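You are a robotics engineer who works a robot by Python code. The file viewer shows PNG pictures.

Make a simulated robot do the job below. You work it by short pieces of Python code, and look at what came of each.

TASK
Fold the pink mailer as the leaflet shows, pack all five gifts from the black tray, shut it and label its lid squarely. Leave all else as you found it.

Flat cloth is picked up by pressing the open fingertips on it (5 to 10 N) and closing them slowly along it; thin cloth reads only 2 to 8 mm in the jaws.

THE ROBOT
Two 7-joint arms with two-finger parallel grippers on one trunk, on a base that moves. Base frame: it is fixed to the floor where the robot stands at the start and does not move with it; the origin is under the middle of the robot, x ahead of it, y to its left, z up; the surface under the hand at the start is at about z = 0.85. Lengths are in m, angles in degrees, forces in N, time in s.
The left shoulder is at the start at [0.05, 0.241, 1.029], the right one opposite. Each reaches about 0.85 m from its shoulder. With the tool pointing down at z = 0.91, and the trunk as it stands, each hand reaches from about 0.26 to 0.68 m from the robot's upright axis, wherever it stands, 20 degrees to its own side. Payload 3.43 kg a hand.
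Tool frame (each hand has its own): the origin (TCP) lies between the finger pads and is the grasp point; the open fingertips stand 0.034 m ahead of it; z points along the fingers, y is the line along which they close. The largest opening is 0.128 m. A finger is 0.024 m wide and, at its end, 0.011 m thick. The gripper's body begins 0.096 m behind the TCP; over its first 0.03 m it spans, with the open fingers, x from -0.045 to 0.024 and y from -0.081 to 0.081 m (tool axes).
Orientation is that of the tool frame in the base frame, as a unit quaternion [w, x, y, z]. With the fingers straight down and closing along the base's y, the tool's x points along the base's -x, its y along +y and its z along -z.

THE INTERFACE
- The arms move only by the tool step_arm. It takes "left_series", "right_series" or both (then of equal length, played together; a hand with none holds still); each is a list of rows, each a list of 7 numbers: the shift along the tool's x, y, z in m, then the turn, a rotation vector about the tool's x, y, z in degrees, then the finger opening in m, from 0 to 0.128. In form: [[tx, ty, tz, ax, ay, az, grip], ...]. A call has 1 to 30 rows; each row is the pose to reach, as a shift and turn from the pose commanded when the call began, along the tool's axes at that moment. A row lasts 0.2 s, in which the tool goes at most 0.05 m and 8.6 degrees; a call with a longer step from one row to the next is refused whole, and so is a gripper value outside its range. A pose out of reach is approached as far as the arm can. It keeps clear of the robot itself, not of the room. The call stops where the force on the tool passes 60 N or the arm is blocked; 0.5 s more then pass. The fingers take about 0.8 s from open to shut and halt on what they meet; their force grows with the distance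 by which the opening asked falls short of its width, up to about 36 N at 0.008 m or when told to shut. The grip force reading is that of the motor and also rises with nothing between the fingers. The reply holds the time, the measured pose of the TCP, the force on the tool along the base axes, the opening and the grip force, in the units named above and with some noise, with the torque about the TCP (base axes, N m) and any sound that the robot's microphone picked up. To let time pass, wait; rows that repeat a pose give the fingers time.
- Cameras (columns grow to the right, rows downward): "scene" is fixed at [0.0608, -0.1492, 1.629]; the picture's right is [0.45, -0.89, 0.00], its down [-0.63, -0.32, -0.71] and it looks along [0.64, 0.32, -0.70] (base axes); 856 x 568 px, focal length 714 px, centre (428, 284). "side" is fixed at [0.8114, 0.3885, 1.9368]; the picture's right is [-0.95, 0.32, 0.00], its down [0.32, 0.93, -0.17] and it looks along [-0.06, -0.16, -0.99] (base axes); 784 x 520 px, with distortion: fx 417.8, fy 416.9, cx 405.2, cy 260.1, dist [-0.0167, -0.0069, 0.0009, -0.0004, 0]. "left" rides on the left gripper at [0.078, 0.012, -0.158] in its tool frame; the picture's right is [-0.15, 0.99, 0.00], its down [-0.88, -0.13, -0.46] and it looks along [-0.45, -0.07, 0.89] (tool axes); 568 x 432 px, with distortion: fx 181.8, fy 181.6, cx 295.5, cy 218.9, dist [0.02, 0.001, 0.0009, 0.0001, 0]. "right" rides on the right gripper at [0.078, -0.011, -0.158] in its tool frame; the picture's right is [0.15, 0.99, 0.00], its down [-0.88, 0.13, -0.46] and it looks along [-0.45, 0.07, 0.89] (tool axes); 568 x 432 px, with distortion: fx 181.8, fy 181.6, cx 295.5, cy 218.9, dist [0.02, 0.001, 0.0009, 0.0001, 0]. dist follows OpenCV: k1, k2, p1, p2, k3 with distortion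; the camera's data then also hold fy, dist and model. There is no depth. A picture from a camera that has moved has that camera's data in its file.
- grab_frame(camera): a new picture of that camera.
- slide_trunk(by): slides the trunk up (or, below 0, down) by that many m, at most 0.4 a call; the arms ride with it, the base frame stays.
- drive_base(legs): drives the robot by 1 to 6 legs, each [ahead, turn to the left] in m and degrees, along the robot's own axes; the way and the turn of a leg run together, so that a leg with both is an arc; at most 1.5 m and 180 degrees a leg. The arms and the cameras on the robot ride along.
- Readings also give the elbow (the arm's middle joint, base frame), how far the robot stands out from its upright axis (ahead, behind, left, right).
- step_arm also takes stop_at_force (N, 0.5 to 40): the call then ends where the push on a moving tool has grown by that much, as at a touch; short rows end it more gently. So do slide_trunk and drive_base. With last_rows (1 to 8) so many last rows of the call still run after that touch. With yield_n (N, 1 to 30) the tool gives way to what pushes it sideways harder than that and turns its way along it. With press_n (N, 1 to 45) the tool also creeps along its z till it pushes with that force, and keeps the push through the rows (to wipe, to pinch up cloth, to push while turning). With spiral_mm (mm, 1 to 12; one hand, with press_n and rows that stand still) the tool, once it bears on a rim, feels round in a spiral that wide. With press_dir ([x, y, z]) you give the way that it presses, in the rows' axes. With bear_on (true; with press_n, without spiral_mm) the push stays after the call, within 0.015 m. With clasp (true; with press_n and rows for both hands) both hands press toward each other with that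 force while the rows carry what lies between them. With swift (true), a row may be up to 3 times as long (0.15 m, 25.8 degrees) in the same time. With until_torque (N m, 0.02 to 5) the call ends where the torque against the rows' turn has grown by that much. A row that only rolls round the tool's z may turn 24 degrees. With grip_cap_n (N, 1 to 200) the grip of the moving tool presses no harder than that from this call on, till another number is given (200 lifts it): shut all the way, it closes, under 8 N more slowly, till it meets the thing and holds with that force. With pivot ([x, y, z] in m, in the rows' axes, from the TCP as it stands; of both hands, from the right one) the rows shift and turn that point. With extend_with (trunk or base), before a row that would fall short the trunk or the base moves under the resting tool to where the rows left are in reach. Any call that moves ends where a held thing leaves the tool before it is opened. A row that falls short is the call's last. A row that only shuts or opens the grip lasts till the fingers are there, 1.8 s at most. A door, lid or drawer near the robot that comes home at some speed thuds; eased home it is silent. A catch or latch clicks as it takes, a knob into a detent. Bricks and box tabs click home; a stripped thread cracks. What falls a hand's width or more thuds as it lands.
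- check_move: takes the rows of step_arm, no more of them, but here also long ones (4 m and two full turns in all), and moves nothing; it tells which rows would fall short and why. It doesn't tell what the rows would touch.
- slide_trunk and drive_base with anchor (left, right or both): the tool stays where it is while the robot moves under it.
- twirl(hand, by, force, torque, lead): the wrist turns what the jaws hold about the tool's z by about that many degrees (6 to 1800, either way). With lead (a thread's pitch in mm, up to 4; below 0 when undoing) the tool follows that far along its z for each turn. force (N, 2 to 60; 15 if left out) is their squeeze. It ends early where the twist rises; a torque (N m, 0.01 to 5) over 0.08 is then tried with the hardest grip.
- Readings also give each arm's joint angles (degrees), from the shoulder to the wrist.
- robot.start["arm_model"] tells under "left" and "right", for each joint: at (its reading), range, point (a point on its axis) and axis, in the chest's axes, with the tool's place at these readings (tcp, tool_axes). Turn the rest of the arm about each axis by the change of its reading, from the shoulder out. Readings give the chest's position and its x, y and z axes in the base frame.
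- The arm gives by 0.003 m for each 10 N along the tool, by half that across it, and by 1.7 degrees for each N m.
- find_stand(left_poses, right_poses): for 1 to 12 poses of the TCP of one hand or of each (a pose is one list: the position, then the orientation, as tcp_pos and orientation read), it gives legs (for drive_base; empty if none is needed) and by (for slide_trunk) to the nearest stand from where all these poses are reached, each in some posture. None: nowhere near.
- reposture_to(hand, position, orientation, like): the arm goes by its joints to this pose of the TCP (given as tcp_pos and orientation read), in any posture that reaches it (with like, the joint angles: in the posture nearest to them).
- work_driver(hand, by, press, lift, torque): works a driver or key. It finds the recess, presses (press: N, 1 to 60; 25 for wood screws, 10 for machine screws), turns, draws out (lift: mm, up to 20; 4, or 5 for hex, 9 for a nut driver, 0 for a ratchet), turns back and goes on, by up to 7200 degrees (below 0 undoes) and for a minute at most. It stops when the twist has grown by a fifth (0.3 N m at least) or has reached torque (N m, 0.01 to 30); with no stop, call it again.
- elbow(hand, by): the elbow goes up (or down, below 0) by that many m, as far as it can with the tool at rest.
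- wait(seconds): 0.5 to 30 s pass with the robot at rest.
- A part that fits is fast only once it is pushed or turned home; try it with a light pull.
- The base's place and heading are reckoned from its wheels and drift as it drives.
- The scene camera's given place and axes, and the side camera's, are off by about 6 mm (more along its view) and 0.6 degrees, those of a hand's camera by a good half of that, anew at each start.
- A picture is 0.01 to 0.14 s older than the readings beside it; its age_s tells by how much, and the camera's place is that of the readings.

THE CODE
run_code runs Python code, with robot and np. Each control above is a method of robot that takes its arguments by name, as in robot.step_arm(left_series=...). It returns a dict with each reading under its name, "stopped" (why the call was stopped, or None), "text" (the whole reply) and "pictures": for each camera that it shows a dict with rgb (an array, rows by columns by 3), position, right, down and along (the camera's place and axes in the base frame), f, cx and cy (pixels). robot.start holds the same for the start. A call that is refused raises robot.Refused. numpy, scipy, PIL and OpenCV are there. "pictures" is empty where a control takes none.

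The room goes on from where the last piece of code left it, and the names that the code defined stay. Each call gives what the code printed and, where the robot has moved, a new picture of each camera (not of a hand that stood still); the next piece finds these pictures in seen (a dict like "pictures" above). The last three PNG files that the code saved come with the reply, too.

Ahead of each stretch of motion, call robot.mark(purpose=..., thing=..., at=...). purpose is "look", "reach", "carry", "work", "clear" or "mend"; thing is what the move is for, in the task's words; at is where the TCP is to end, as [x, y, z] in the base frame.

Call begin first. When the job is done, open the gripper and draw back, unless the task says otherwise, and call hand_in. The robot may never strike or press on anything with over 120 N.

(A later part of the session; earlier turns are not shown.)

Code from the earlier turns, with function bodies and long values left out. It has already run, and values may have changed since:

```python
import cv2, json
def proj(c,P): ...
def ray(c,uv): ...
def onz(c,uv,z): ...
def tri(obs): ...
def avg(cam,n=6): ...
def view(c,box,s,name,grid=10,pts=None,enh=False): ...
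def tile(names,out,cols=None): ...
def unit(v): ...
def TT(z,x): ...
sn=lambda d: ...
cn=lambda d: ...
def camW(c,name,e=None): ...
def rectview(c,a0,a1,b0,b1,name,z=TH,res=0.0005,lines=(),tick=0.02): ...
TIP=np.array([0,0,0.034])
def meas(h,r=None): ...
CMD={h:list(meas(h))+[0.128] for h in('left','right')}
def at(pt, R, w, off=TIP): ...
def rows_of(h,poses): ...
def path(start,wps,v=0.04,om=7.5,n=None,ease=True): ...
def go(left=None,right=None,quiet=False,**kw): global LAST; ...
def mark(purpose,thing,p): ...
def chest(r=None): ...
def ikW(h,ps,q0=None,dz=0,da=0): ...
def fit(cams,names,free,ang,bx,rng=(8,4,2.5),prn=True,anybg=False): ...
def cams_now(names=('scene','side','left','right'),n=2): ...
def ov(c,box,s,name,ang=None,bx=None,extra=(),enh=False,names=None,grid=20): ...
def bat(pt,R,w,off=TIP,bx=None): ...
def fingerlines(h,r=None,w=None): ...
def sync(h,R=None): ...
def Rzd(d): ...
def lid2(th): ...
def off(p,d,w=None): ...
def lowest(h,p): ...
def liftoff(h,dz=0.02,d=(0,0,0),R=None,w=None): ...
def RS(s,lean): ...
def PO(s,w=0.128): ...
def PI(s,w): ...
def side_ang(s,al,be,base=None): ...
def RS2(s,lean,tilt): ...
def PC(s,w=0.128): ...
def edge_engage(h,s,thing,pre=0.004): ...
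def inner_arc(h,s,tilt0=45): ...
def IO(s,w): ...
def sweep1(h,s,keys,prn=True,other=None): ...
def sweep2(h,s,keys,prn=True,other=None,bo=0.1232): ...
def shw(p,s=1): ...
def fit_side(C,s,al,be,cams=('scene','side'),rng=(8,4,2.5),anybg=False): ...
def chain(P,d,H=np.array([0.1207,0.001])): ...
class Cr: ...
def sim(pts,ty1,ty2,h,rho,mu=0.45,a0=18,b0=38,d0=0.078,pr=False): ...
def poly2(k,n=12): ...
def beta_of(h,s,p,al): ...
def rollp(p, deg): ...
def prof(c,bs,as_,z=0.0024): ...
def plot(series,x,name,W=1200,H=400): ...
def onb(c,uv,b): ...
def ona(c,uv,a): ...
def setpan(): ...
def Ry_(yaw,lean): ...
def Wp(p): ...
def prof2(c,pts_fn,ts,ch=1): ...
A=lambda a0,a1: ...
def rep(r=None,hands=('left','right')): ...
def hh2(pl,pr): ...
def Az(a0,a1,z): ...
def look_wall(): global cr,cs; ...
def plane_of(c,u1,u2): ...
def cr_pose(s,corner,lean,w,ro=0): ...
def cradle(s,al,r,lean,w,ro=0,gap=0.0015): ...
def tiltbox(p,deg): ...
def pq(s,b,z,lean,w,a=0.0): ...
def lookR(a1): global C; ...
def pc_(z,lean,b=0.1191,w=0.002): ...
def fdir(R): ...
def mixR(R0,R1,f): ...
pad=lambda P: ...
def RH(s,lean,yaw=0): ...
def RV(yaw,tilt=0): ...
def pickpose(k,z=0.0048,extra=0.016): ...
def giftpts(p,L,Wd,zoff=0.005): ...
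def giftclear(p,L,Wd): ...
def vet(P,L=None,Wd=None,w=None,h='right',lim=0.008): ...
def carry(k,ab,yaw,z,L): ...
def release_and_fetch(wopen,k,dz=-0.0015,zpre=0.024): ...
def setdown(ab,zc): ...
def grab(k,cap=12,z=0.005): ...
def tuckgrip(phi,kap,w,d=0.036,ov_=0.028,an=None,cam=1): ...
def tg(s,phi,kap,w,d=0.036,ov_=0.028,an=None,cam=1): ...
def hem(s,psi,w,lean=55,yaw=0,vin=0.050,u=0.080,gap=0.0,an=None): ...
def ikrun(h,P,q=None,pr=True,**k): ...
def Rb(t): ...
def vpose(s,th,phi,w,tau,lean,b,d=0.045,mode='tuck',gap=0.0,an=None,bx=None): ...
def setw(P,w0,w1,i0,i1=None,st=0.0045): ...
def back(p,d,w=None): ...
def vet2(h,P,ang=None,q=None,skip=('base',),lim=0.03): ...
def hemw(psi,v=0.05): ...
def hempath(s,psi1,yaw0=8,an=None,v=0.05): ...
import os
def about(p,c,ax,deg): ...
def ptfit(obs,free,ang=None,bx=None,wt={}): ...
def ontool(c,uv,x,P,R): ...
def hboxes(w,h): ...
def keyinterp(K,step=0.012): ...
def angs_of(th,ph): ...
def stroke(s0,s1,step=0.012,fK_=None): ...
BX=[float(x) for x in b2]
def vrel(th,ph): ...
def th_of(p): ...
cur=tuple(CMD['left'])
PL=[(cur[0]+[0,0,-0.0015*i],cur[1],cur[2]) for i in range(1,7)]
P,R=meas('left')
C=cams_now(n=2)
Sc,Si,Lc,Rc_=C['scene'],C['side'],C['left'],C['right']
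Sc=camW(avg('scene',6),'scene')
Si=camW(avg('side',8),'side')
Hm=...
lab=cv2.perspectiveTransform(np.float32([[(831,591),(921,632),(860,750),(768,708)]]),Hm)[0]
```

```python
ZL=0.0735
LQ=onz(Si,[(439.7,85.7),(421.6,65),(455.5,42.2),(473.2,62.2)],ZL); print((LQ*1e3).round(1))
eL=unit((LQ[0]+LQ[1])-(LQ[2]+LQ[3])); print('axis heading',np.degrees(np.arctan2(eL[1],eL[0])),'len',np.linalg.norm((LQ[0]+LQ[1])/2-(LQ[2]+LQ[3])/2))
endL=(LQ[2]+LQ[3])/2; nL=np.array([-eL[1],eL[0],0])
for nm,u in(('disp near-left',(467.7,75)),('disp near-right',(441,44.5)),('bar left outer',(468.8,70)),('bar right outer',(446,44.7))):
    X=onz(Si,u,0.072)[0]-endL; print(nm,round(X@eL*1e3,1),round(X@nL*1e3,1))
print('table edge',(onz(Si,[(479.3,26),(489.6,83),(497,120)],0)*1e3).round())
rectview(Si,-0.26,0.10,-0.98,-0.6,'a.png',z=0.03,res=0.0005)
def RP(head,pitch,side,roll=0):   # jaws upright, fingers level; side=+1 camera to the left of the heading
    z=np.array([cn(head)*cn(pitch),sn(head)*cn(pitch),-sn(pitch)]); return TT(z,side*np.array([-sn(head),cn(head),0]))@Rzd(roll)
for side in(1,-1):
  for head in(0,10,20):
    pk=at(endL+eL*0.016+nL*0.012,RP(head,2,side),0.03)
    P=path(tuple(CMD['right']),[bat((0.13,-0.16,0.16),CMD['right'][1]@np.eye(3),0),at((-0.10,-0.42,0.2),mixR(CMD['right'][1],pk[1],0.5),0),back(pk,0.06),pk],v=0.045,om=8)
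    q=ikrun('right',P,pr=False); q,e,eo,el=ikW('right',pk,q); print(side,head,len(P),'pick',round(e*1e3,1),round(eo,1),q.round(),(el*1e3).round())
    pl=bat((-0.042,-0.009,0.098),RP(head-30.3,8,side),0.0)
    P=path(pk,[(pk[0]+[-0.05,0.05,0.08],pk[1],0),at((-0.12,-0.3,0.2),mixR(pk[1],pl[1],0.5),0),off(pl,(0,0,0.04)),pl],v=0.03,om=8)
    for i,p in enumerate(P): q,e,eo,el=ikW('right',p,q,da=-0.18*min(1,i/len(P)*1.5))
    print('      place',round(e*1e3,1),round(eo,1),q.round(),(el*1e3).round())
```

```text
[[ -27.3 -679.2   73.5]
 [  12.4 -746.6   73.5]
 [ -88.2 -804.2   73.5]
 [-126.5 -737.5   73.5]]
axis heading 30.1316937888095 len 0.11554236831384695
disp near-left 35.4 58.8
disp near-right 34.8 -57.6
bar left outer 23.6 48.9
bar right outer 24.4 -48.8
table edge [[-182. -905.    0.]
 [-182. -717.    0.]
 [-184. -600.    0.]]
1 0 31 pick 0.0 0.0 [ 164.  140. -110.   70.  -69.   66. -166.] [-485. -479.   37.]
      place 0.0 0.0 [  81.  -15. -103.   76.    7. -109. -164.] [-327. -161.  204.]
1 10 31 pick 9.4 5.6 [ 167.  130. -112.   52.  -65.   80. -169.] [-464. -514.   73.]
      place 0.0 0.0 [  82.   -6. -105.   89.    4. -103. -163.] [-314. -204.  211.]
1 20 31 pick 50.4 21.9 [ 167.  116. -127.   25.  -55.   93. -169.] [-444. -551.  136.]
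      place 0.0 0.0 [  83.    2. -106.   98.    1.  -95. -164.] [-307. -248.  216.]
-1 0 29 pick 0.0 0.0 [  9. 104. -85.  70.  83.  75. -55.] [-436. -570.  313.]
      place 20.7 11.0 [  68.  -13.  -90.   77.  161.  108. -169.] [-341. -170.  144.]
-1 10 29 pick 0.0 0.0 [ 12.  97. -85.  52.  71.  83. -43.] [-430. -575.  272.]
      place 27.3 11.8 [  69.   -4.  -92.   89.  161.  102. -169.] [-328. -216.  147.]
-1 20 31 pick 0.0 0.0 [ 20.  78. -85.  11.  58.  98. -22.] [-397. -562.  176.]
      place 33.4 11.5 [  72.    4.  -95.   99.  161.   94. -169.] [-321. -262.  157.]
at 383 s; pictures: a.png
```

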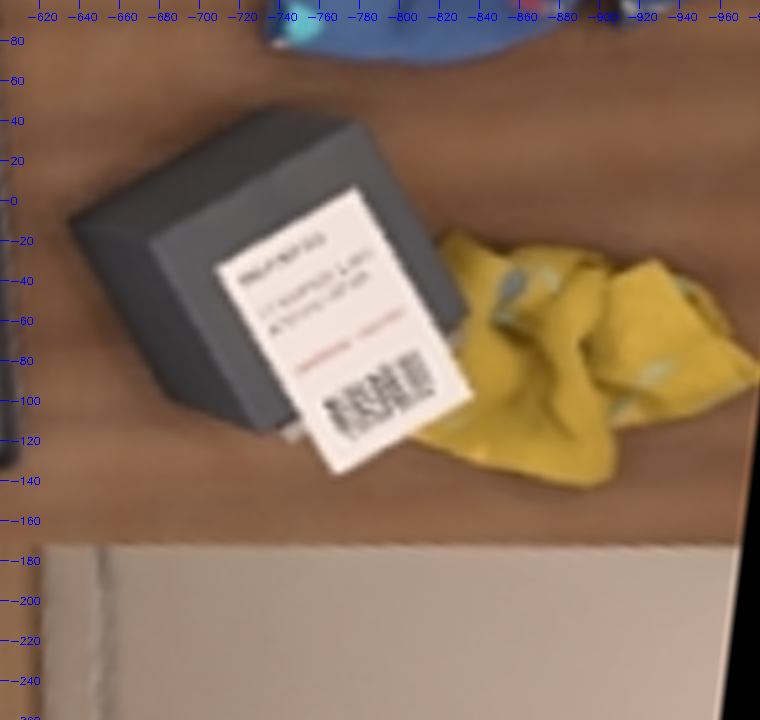

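```python
c_,Rc=chest(); print(c_,Rc.round(3))
AX=np.array([c_[0],c_[1],0])
def virt(p,ahead,turn):
    t=np.radians(turn); d=np.array([ahead,0,0]) if abs(t)<1e-6 else ahead/t*np.array([np.sin(t),1-np.cos(t),0])
    Q=Rzd(-turn); return (AX+Q@(p[0]-AX-d),Q@p[1],p[2])
def chk(P,h='right'):
    r=robot.check_move(**{h+'_series':rows_of(h,P)}); return r['text'][:420]
r0=tuple(CMD['right'])
out=off(r0,(0.02,-0.13,0.10))
for side in(1,-1):
    for head in(0,8):
        pk=at(endL+eL*0.014+nL*0.012,RP(head,2,side),0.03)
        A=[out]+[at(x,mixR(r0[1],pk[1],f),0) for x,f in(((0.0,-0.26,0.2),0.25),((-0.06,-0.42,0.2),0.5),((-0.14,-0.6,0.16),0.75))]+[back(pk,0.06),pk]
        print('C',side,head,'pick:',chk(A))
        for ahead,turn in((-0.2,0),(-0.22,-30)):
            pl=virt(bat((-0.044,-0.009,0.098),RP(head-30.1,8,side),0.0),ahead,turn)
            up=(pk[0]+[-0.03,0.03,0.08],pk[1],0)
            B_=[up]+[((1-f)*up[0]+f*(pl[0]+[0,0,0.06])+np.array([0.04,0,0])*np.sin(np.pi*f),mixR(pk[1],pl[1],f),0) for f in(0.2,0.4,0.6,0.8,1)]+[pl]
            print('    place',ahead,turn,chk(A+B_))
```

```text
[-0.4904 -0.0246  0.2564] [[ 1.    -0.023  0.   ]
 [ 0.023  1.     0.   ]
 [ 0.     0.     1.   ]]
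C 1 0 pick: right hand would fall short: row 1 (row 1: the arm is stretched; short by 0.006 m and 0.0 degrees; another posture of the arm reaches the last pose; with extend_with the robot looks for a place from which the rows are in reach)
    place -0.2 0 right hand would fall short: row 1, 10, 11, 12, 13 (row 1: the arm is stretched; short by 0.006 m and 0.0 degrees; no clear posture reaches the last pose from here; with extend_with the robot looks for a place from which the rows are in reach)
    place -0.22 -30 right hand would fall short: row 1, 9, 10, 11, 12, 13 (row 1: the arm is stretched; short by 0.006 m and 0.0 degrees; no clear posture reaches the last pose from here; with extend_with the robot looks for a place from which the rows are in reach)
C 1 8 pick: right hand would fall short: row 1 (row 1: the arm is stretched; short by 0.006 m and 0.0 degrees; another posture of the arm reaches the last pose; with extend_with the robot looks for a place from which the rows are in reach)
    place -0.2 0 right hand would fall short: row 1, 12, 13 (row 1: the arm is stretched; short by 0.006 m and 0.0 degrees; the last pose is in reach with the trunk moved by 0.1 m; with extend_with the robot looks for a place from which the rows are in reach)
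    place -0.22 -30 right hand would fall short: row 1, 9, 10, 11, 12, 13 (row 1: the arm is stretched; short by 0.006 m and 0.0 degrees; no clear posture reaches the last pose from here; with extend_with the robot looks for a place from which the rows are in reach)
C -1 0 pick: right hand would fall short: row 1 (row 1: the arm is stretched; short by 0.006 m and 0.0 degrees; another posture of the arm reaches the last pose; with extend_with the robot looks for a place from which the rows are in reach)
    place -0.2 0 right hand would fall short: row 1, 10, 11, 12, 13 (row 1: the arm is stretched; short by 0.006 m and 0.0 degrees; the last pose is in reach with the trunk moved by -0.2 m; with extend_with the robot looks for a place from which the rows are in reach)
    place -0.22 -30 right hand would fall short: row 1, 9, 10, 11, 12, 13 (row 1: the arm is stretched; short by 0.006 m and 0.0 degrees; no clear posture reaches the last pose from here; with extend_with the robot looks for a place from which the rows are in reach)
C -1 8 pick: right hand would fall short: row 1 (row 1: the arm is stretched; short by 0.006 m and 0.0 degrees; another posture of the arm reaches the last pose; with extend_with the robot looks for a place from which the rows are in reach)
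    place -0.2 0 right hand would fall short: row 1, 12, 13 (row 1: the arm is stretched; short by 0.006 m and 0.0 degrees; the last pose is in reach with the trunk moved by 0.1 m; with extend_with the robot looks for a place from which the rows are in reach)
    place -0.22 -30 right hand would fall short: row 1, 9, 10, 11, 12, 13 (row 1: the arm is stretched; short by 0.006 m and 0.0 degrees; no clear posture reaches the last pose from here; with extend_with the robot looks for a place from which the rows are in reach)
at 383 s; pictures: scene, side
```

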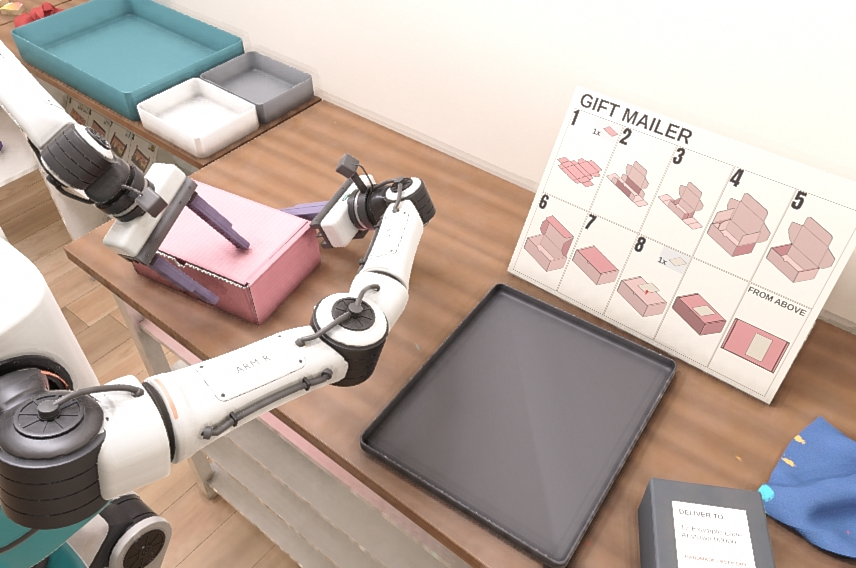

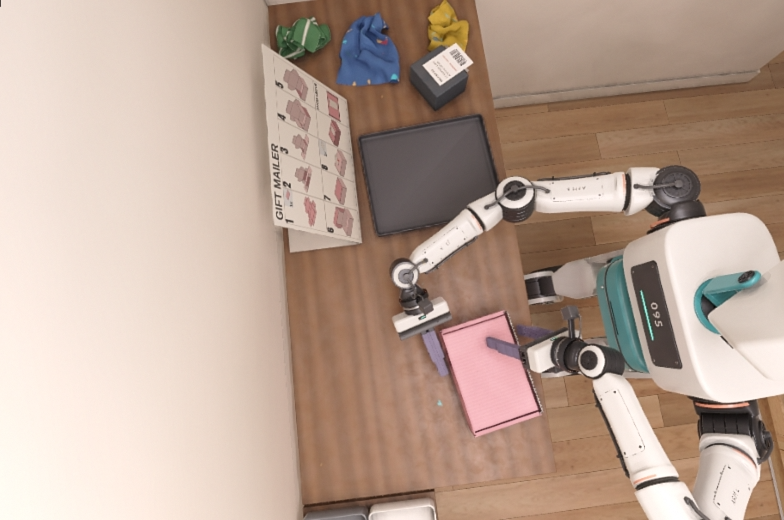

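```python
l0=tuple(CMD['left'])
Lw=at((-0.07,0.25,0.19),RH(1,35,35),0.0)
def chk2(P,PLs=None):
    PLs=PLs or [off(l0,(0,0,0.07)),Lw]; PLs=PLs+[PLs[-1]]*(len(P)-len(PLs))
    r=robot.check_move(right_series=rows_of('right',P),left_series=rows_of('left',PLs)); return r['text'][:330].replace('with extend_with the robot looks for a place from which the rows are in reach','')
out=off(r0,(-0.0,-0.13,0.09))
for side in(1,-1):
    for head in(8,14):
        pk=at(endL+eL*0.014+nL*0.012,RP(head,2,side),0.03)
        A=[at(Wp((0.10,-0.15,0.11)),mixR(r0[1],pk[1],0.1),0)]+[at(x,mixR(r0[1],pk[1],f),0) for x,f in(((0.02,-0.26,0.19),0.3),((-0.06,-0.42,0.19),0.55),((-0.14,-0.6,0.15),0.8))]+[back(pk,0.06),pk]
        print('C',side,head,'pick:',chk2(A))
        for ahead,turn in((-0.16,0),(-0.24,0),(-0.2,15)):
            pl=virt(bat((-0.044,-0.009,0.098),RP(head-30.1,8,side),0.0),ahead,turn)
            up=(pk[0]+[-0.03,0.03,0.08],pk[1],0)
            B_=[up]+[((1-f)*up[0]+f*(pl[0]+[0,0,0.06])+np.array([0.10,-0.03,0])*np.sin(np.pi*f),mixR(pk[1],pl[1],f),0) for f in(0.2,0.4,0.6,0.8,1)]+[pl]
            print('    place',ahead,turn,chk2(A+B_))
```

```text
C 1 8 pick: every row is in reach
    place -0.16 0 right hand would fall short: row 9, 10, 11, 12, 13 (row 9: joint 3, 5 at its end (1 is at the shoulder); short by 0.005 m and 0.0 degrees; another posture of the arm reaches the last pose; )
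    place -0.24 0 right hand would fall short: row 9, 10, 11, 12, 13 (row 9: joint 1, 2, 3 at its end (1 is at the shoulder); short by 0.035 m and 1.0 degrees; the last pose is in reach with the trunk moved by -0.25 m; )
    place -0.2 15 right hand would fall short: row 9, 10, 11, 12, 13 (row 9: joint 3, 5 at its end (1 is at the shoulder); short by 0.007 m and 0.0 degrees; the last pose is in reach with the trunk moved by -0.2 m; )
C 1 14 pick: right hand would fall short: row 5, 6 (row 5: joint 1, 7 at its end (1 is at the shoulder); short by 0.024 m and 3.0 degrees; another posture of the arm reaches the last pose; )
    place -0.16 0 right hand would fall short: row 5, 6, 10, 11, 12, 13 (row 5: joint 1, 7 at its end (1 is at the shoulder); short by 0.024 m and 3.0 degrees; the last pose is in reach with the trunk moved by 0.05 m; )
    place -0.24 0 right hand would fall short: row 5, 6, 9, 10, 11, 12, 13 (row 5: joint 1, 7 at its end (1 is at the shoulder); short by 0.024 m and 3.0 degrees; the last pose is in reach with the trunk moved by -0.2 m; )
    place -0.2 15 right hand would fall short: row 5, 6, 10, 11, 12, 13 (row 5: joint 1, 7 at its end (1 is at the shoulder); short by 0.024 m and 3.0 degrees; the last pose is in reach with the trunk moved by -0.15 m; )
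C -1 8 pick: every row is in reach
    place -0.16 0 every row is in reach
    place -0.24 0 every row is in reach
    place -0.2 15 every row is in reach
C -1 14 pick: every row is in reach
    place -0.16 0 every row is in reach
    place -0.24 0 every row is in reach
    place -0.2 15 every row is in reach
at 383 s; pictures: scene, side
```

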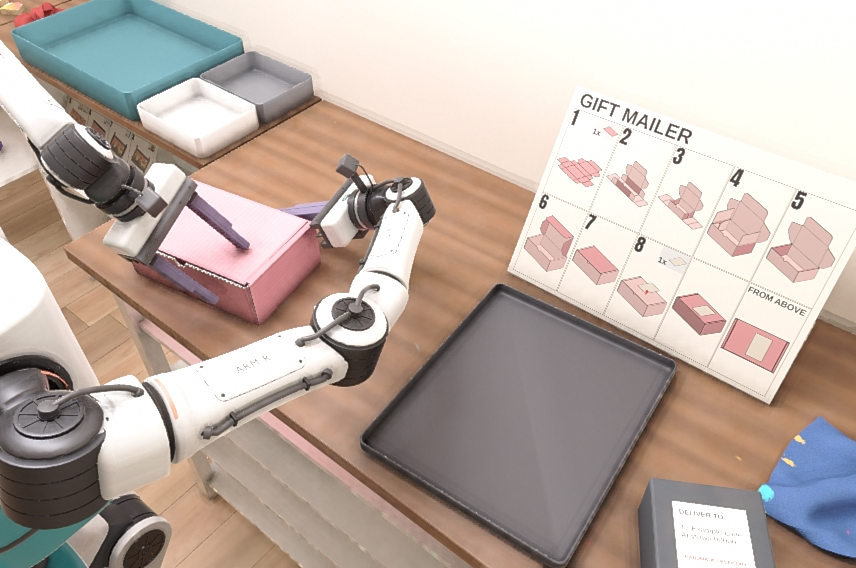

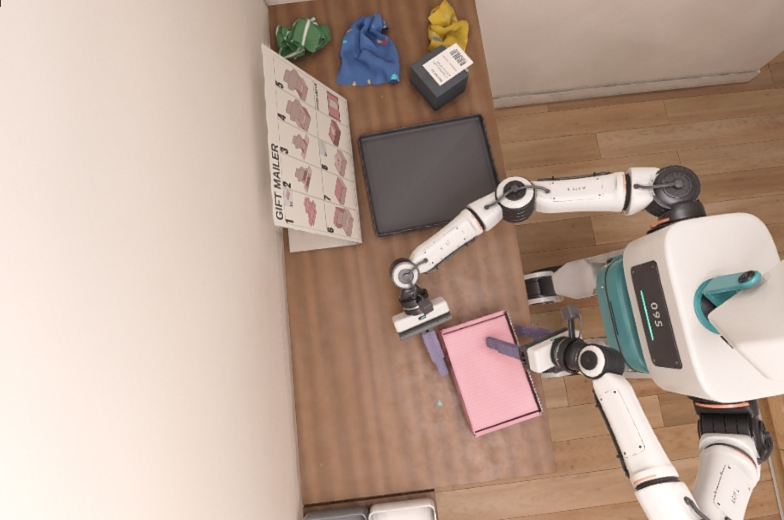

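```python
obs=[(Sc,'base',(-0.081,-0.1223),(258.4,323.6)),(Sc,'outR',(-0.081,-0.2047),(249,285.5)),(Sc,'base',(0.081,-0.1223),(319.8,262)),(Sc,'base',(-0.081,0.1223),(137.3,272.7))]
ov(Si,(420,295,570,450),6,'a.png',names=['lid','front','topR','topL'],ang=angs_of(-1.3,89))
BXc=list(BX); ANG=angs_of(-1.3,89); ANG['front']=88.5
a2,b2=fit([Sc,Si],['outR','outL','back'],['a','b','yaw'],ANG,[-0.036,0.066,11.3],rng=(4,2.5,2))
ov(Si,(420,295,570,450),6,'a.png',names=['lid','front','topR','topL'],bx=b2)
ov(Sc,(100,160,340,335),4.2,'b.png',names=['lid','front','topR','outR'],bx=b2)
HEAD=13
pk=at(endL+eL*0.015+nL*0.008+[0,0,0.001],RP(HEAD,1,-1),0.022)
sync('right'); r0=tuple(CMD['right'])
wp=[off(r0,(0.006,-0.06,0.036)),at(Wp((0.10,-0.155,0.118)),mixR(r0[1],pk[1],0.1),0)]+[at(x,mixR(r0[1],pk[1],f),0) for x,f in(((0.025,-0.26,0.175),0.33),((-0.06,-0.44,0.18),0.6),((-0.145,-0.63,0.145),0.86))]+[off(back(pk,0.066,0),(0,0.025,0.016)),back(pk,0.045,0)]
PR=setw(path(r0,wp,v=0.046,om=8),0.0,0.022,14)
q=vet2('right',PR); print([lowest('right',p) for p in PR]); print([ (p[0]+p[1]@[0,0,-0.096])[0].round(3) for p in PR[-8:]])
Lw=at((0.02,0.215,0.175),RH(1,35,35),0.0)
l0=tuple(CMD['left'])
PL=setw(path(l0,[off(l0,(-0.004,0.004,0.035)),at(Wp((-0.045,0.03,0.16)),mixR(l0[1],Lw[1],0.5),l0[2]),(Lw[0],Lw[1],l0[2])],v=0.035,om=7),l0[2],0.0,5)
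q=vet2('left',PL); print([hh2(PL[min(i,len(PL)-1)],PR[i]) for i in range(10)])
```

```text
fit {'a': -40.16, 'b': 54.28, 'yaw': 9.35} n [1, 1] med res 0.0
right 23 rows; 0:back/fin- -1 | 1:outR/fin- 0 | 2:outR/tip- 6 | 3:outR/tip- 30 ; q [  0.  91. -85.  38.  78.  96. -37.]
[35, 52, 76, 100, 108, 114, 120, 121, 114, 98, 85, 74, 67, 64, 61, 56, 49, 42, 36, 25, 13, 0, -5]
[np.float64(-0.2), np.float64(-0.228), np.float64(-0.252), np.float64(-0.27), np.float64(-0.285), np.float64(-0.294), np.float64(-0.28), np.float64(-0.269)]
left 12 rows; 0:lid/tip- 9 | 1:front/tip+ 29 ; q [106.  65. -85. 101. -68.  75. -19.]
[90, 120, 131, 159, 206, 258, 305, 347, 399, 457]
at 383 s; pictures: a.png, b.png
```

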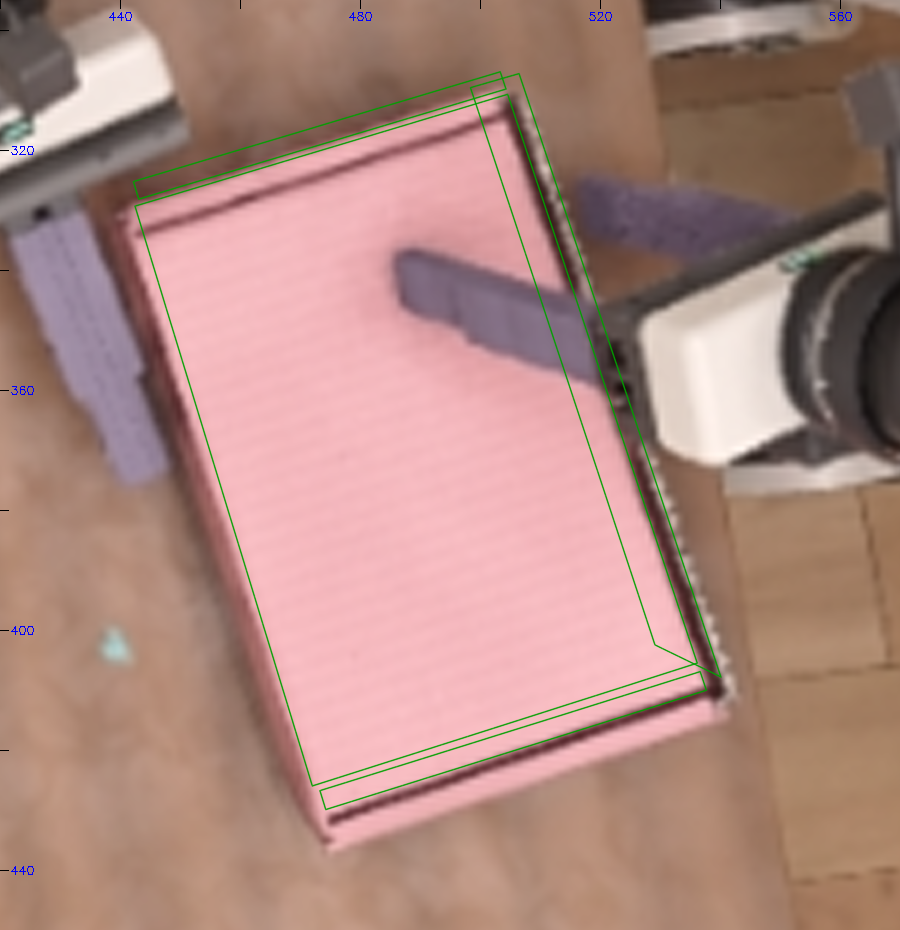

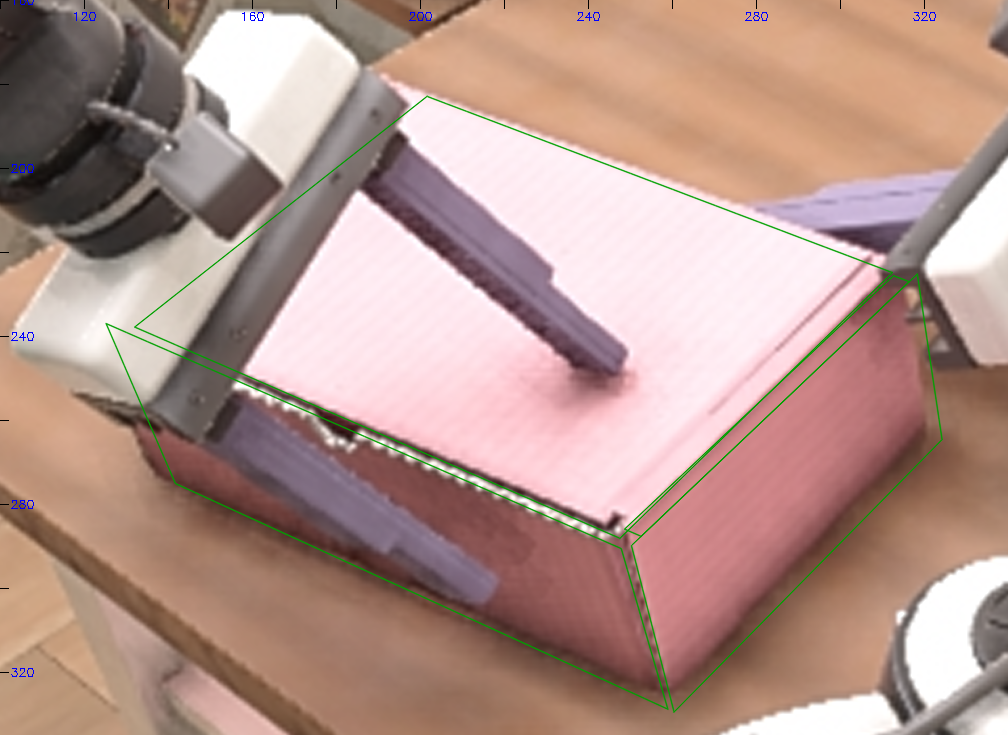

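```python
PLp=PL+[PL[-1]]*(len(PR)-len(PL))
r=robot.check_move(right_series=rows_of('right',PR+[pk]),left_series=rows_of('left',PLp+[PLp[-1]])); print(r['text'])
assert 'every row' in r['text']
mark('reach','label',pk)
go(left=PLp,right=PR,quiet=True,grip_cap_n=200); rep()
C=cams_now(n=3); Sc,Si,Lc,Rc_=C['scene'],C['side'],C['left'],C['right']
LP=np.vstack([LQ,LQ[:1]])
view(Rc_,(170,60,430,280),4,'a.png',pts=[proj(Rc_,LP)]+[proj(Rc_,e) for e in fingerlines('right')])
view(Si,(395,10,560,130),6,'b.png',pts=[proj(Si,LP)]+[proj(Si,e) for e in fingerlines('right')])
```

```text
every row is in reach
t 387.8 stopped: None
  left tip [ 20.4 217.2 170.8] F [-0.4 -0.3  0.1] M [-0.04  0.01 -0.04] w 0.0 24.5 dev [ 0.4  2.6 -4.5] [-0.8 -0.1 -0.1] q [ 129   64 -115  100  -58   64  -25]
  right tip [-142.7 -765.5   65.3] F [ 1.   0.5 -0.1] M [ 0.03 -0.01  0.02] w 0.0224 0.0 dev [ -0.4   0.9 -10.3] [ 0.6 -0.4  0.2] q [  26   88 -114   34   81   97  -36]
at 388 s; pictures: scene, right, left, side, a.png, b.png
```

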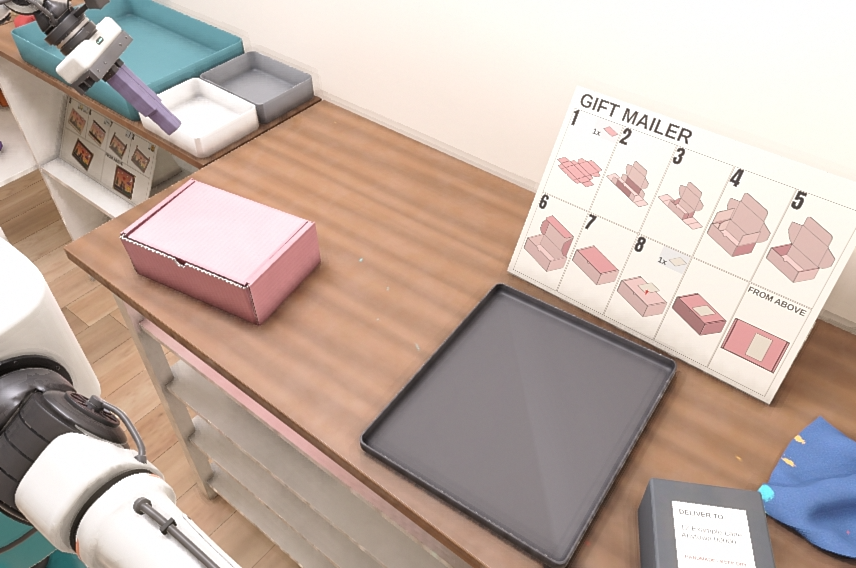

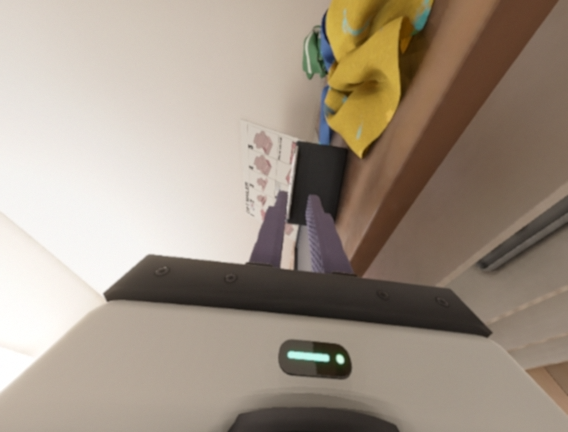

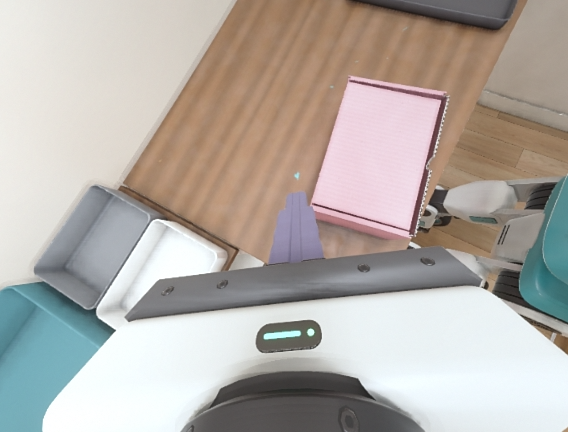

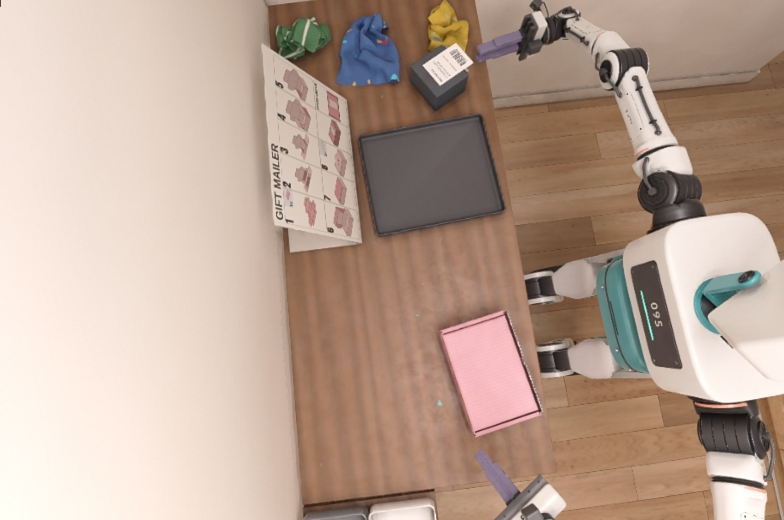

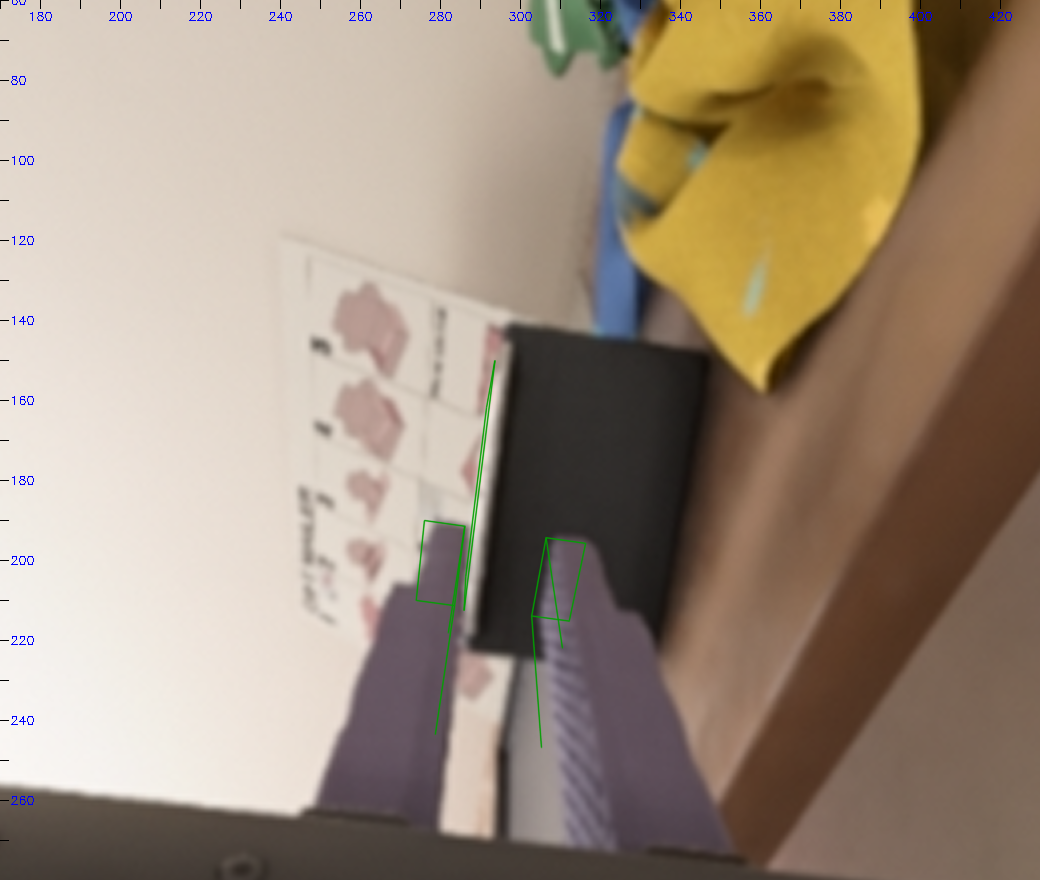

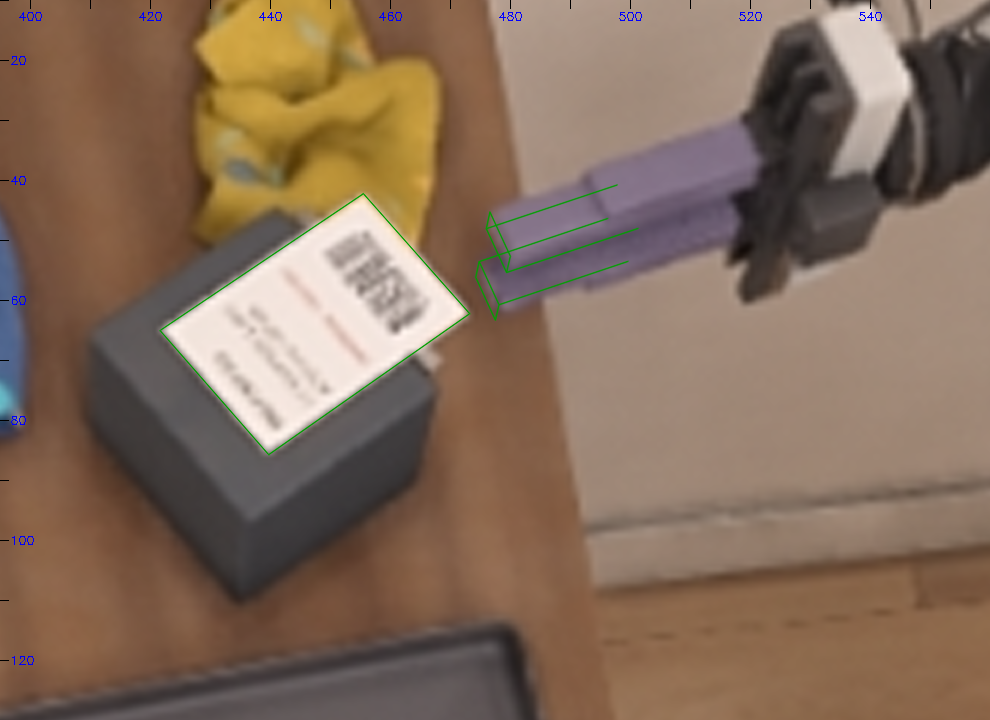

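```python
Rc_=camW(avg('right',8),'right')
view(Rc_,(265,130,325,232),10,'a.png',grid=5)
ex=[proj(Rc_,np.array([LQ[2],LQ[3]])+[0,0,dz]) for dz in(0,-0.005)]
view(Rc_,(265,130,325,232),10,'b.png',grid=5,pts=ex)
tile(['a.png','b.png'],'c.png'); os.remove('a.png'); os.remove('b.png')
print(Rc_['position']); 
# dispenser face corners seen by the hand camera, cut with the face plane
pf=endL+eL*0.035
for nm,u in(('top right',(297,141)),('top left',(287.3,222.5)),('foot right',(347,148))):
    d=ray(Rc_,u)[0]; t=((pf-Rc_['position'])@eL)/(d@eL); X=Rc_['position']+d*t; print(nm,round((X-endL)@nL*1e3,1),round(X[2]*1e3,1))
```

```text
[-0.3094 -0.8833  0.0759]
top right -57.2 70.0
top left 58.3 69.2
foot right -57.8 -0.7
at 388 s; pictures: c.png
```

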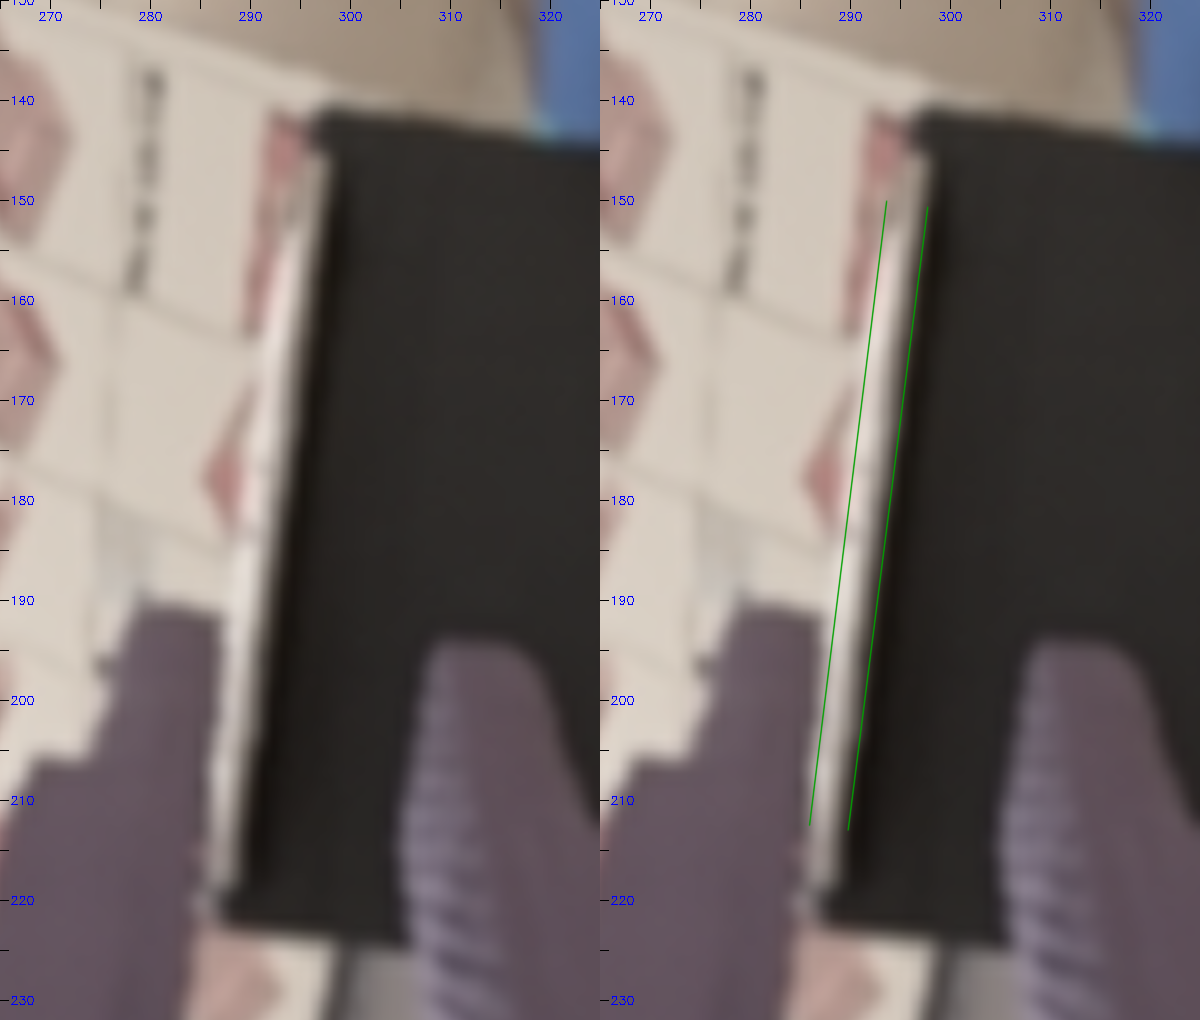

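```python
sync('right'); r0=tuple(CMD['right'])
endL[2]=0.0725
pk=at(endL+eL*0.0145+nL*0.008,RP(HEAD,1,-1),0.022)
PR=path(r0,[back(pk,0.033),back(pk,0.016),pk],v=0.012)
mark('reach','label',pk)
go(right=PR,quiet=True); rep(hands=('right',))
P,R=meas('right'); X=P+R@TIP-endL; print('along',X@eL*1e3,'across',X@nL*1e3,'dz',X[2]*1e3)
Rc_=camW(avg('right',4),'right'); Si=camW(avg('side',4),'side')
view(Rc_,(250,120,350,250),7,'a.png',grid=5)
view(Si,(405,20,510,110),9,'b.png')
```

```text
t 389.4 stopped: None
  right tip [ -98.7 -758.    74.3] F [-0.5 -1.   0.8] M [-0.04  0.   -0.02] w 0.0224 0.0 dev [ 0.1 -1.4  1.4] [ 0.5 -0.5 -0. ] q [  34   90 -105   39   68   88  -36]
along 13.916038881811668 across 6.734979587162238 dz 1.7649014542910764
at 389 s; pictures: scene, right, side, a.png, b.png
```

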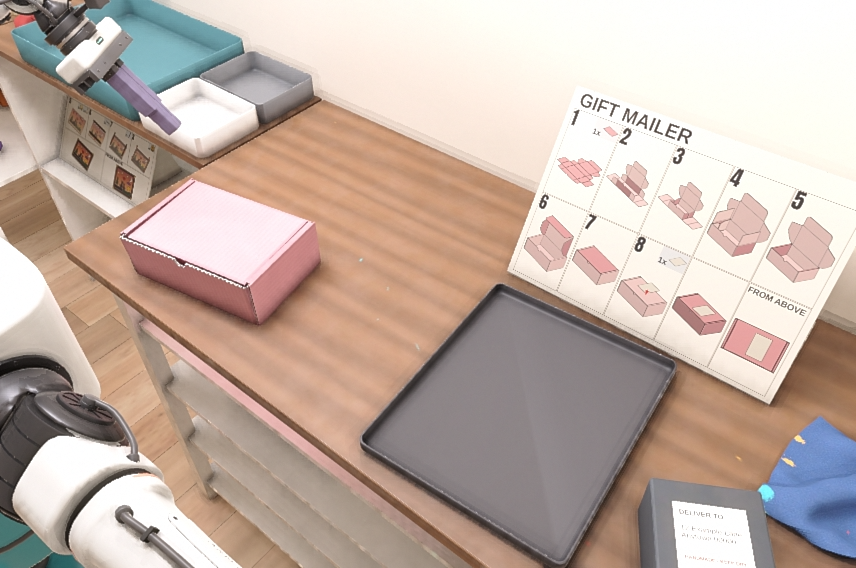

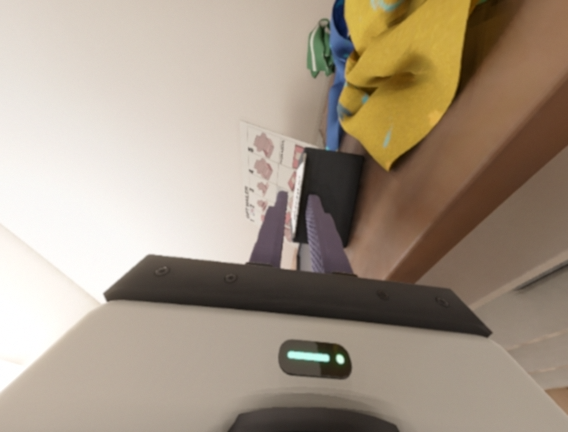

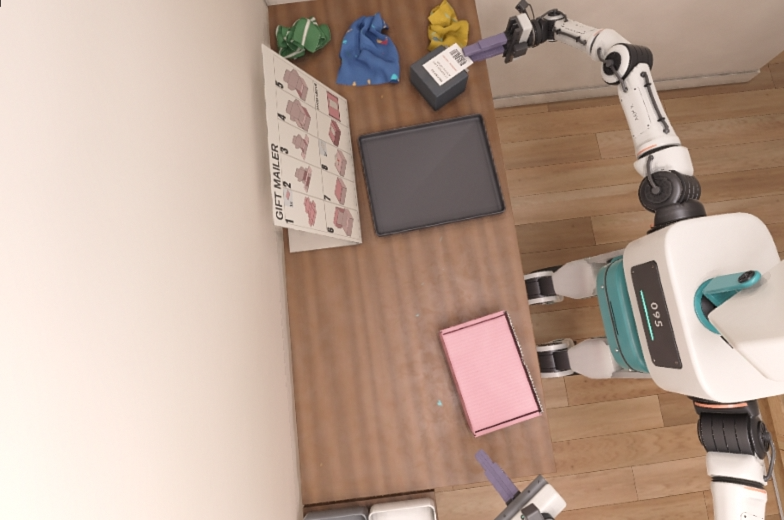

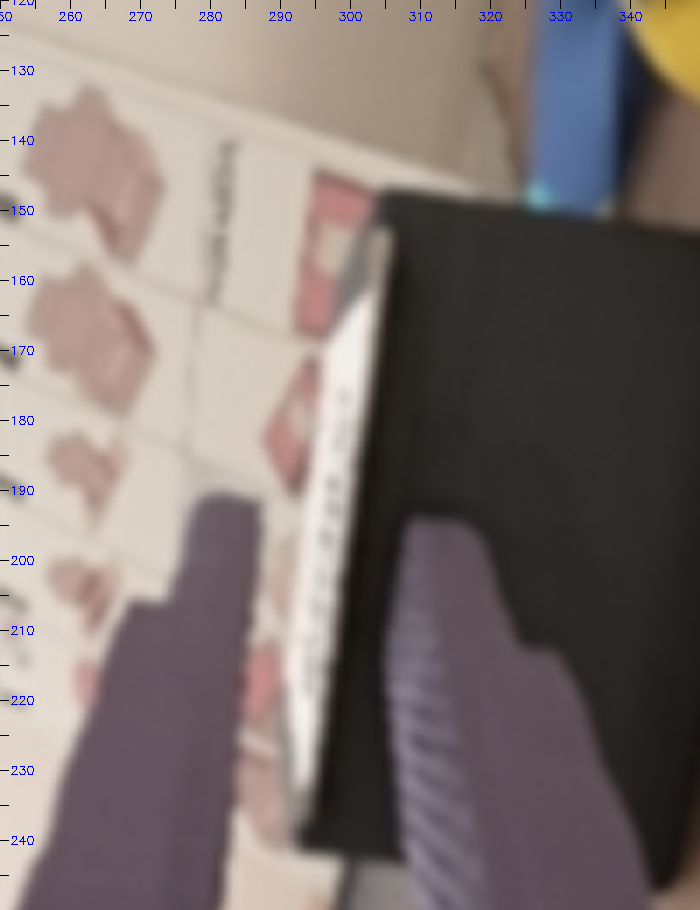

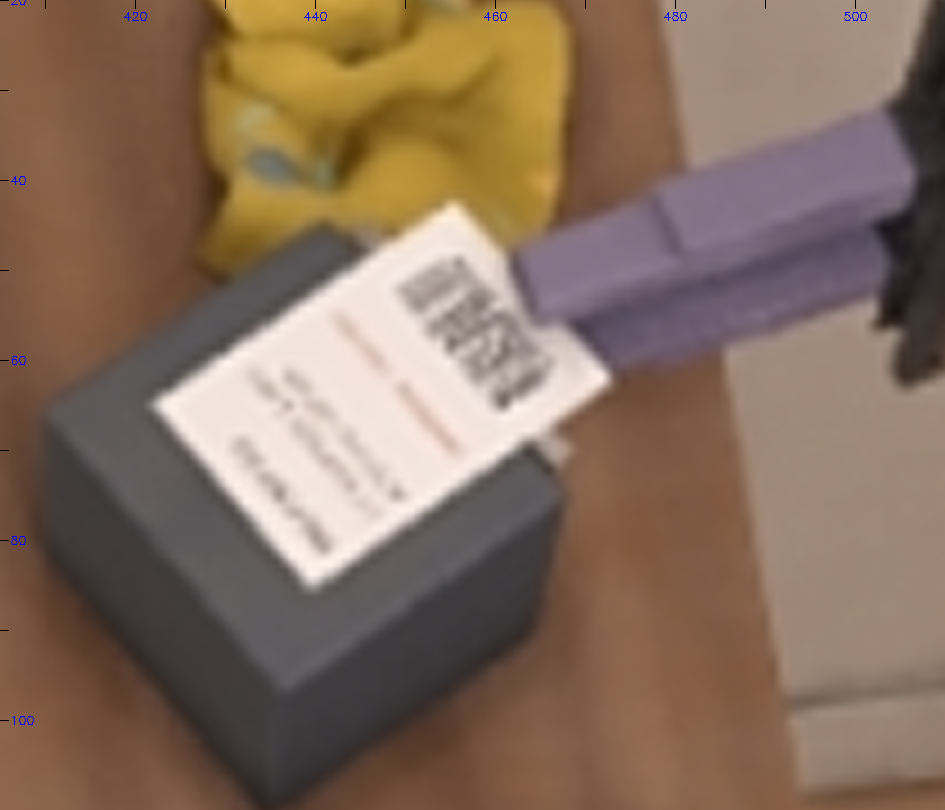

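```python
r0=tuple(CMD['right']); p1=(r0[0]+[0,0,-0.002]+eL*0.001,r0[1],0.0)
mark('reach','label',p1)
go(right=[(p1[0],p1[1],0.012),p1,p1,p1],quiet=True); rep(hands=('right',))
Rc_=camW(avg('right',4),'right'); Si=camW(avg('side',4),'side'); Sc=camW(avg('scene',2),'scene')
view(Rc_,(250,120,350,250),7,'a.png',grid=5)
view(Si,(405,20,510,110),9,'b.png',pts=[proj(Si,LP)])
```

```text
t 390.4 stopped: None
  right tip [ -96.7 -757.2   75.4] F [ 0.6 -0.1  3.2] M [-0.01 -0.2  -0.03] w 0.0001 36.5 dev [ 1.  -0.8  2.4] [ 0.3 -1.2  0.1] q [  34   90 -105   39   68   88  -36]
  > left_mean force: [-0.04, -0.16, -0.29]
  > right_mean force: [0.38, -0.68, 3.1]
at 390 s; pictures: scene, right, side, a.png, b.png
```

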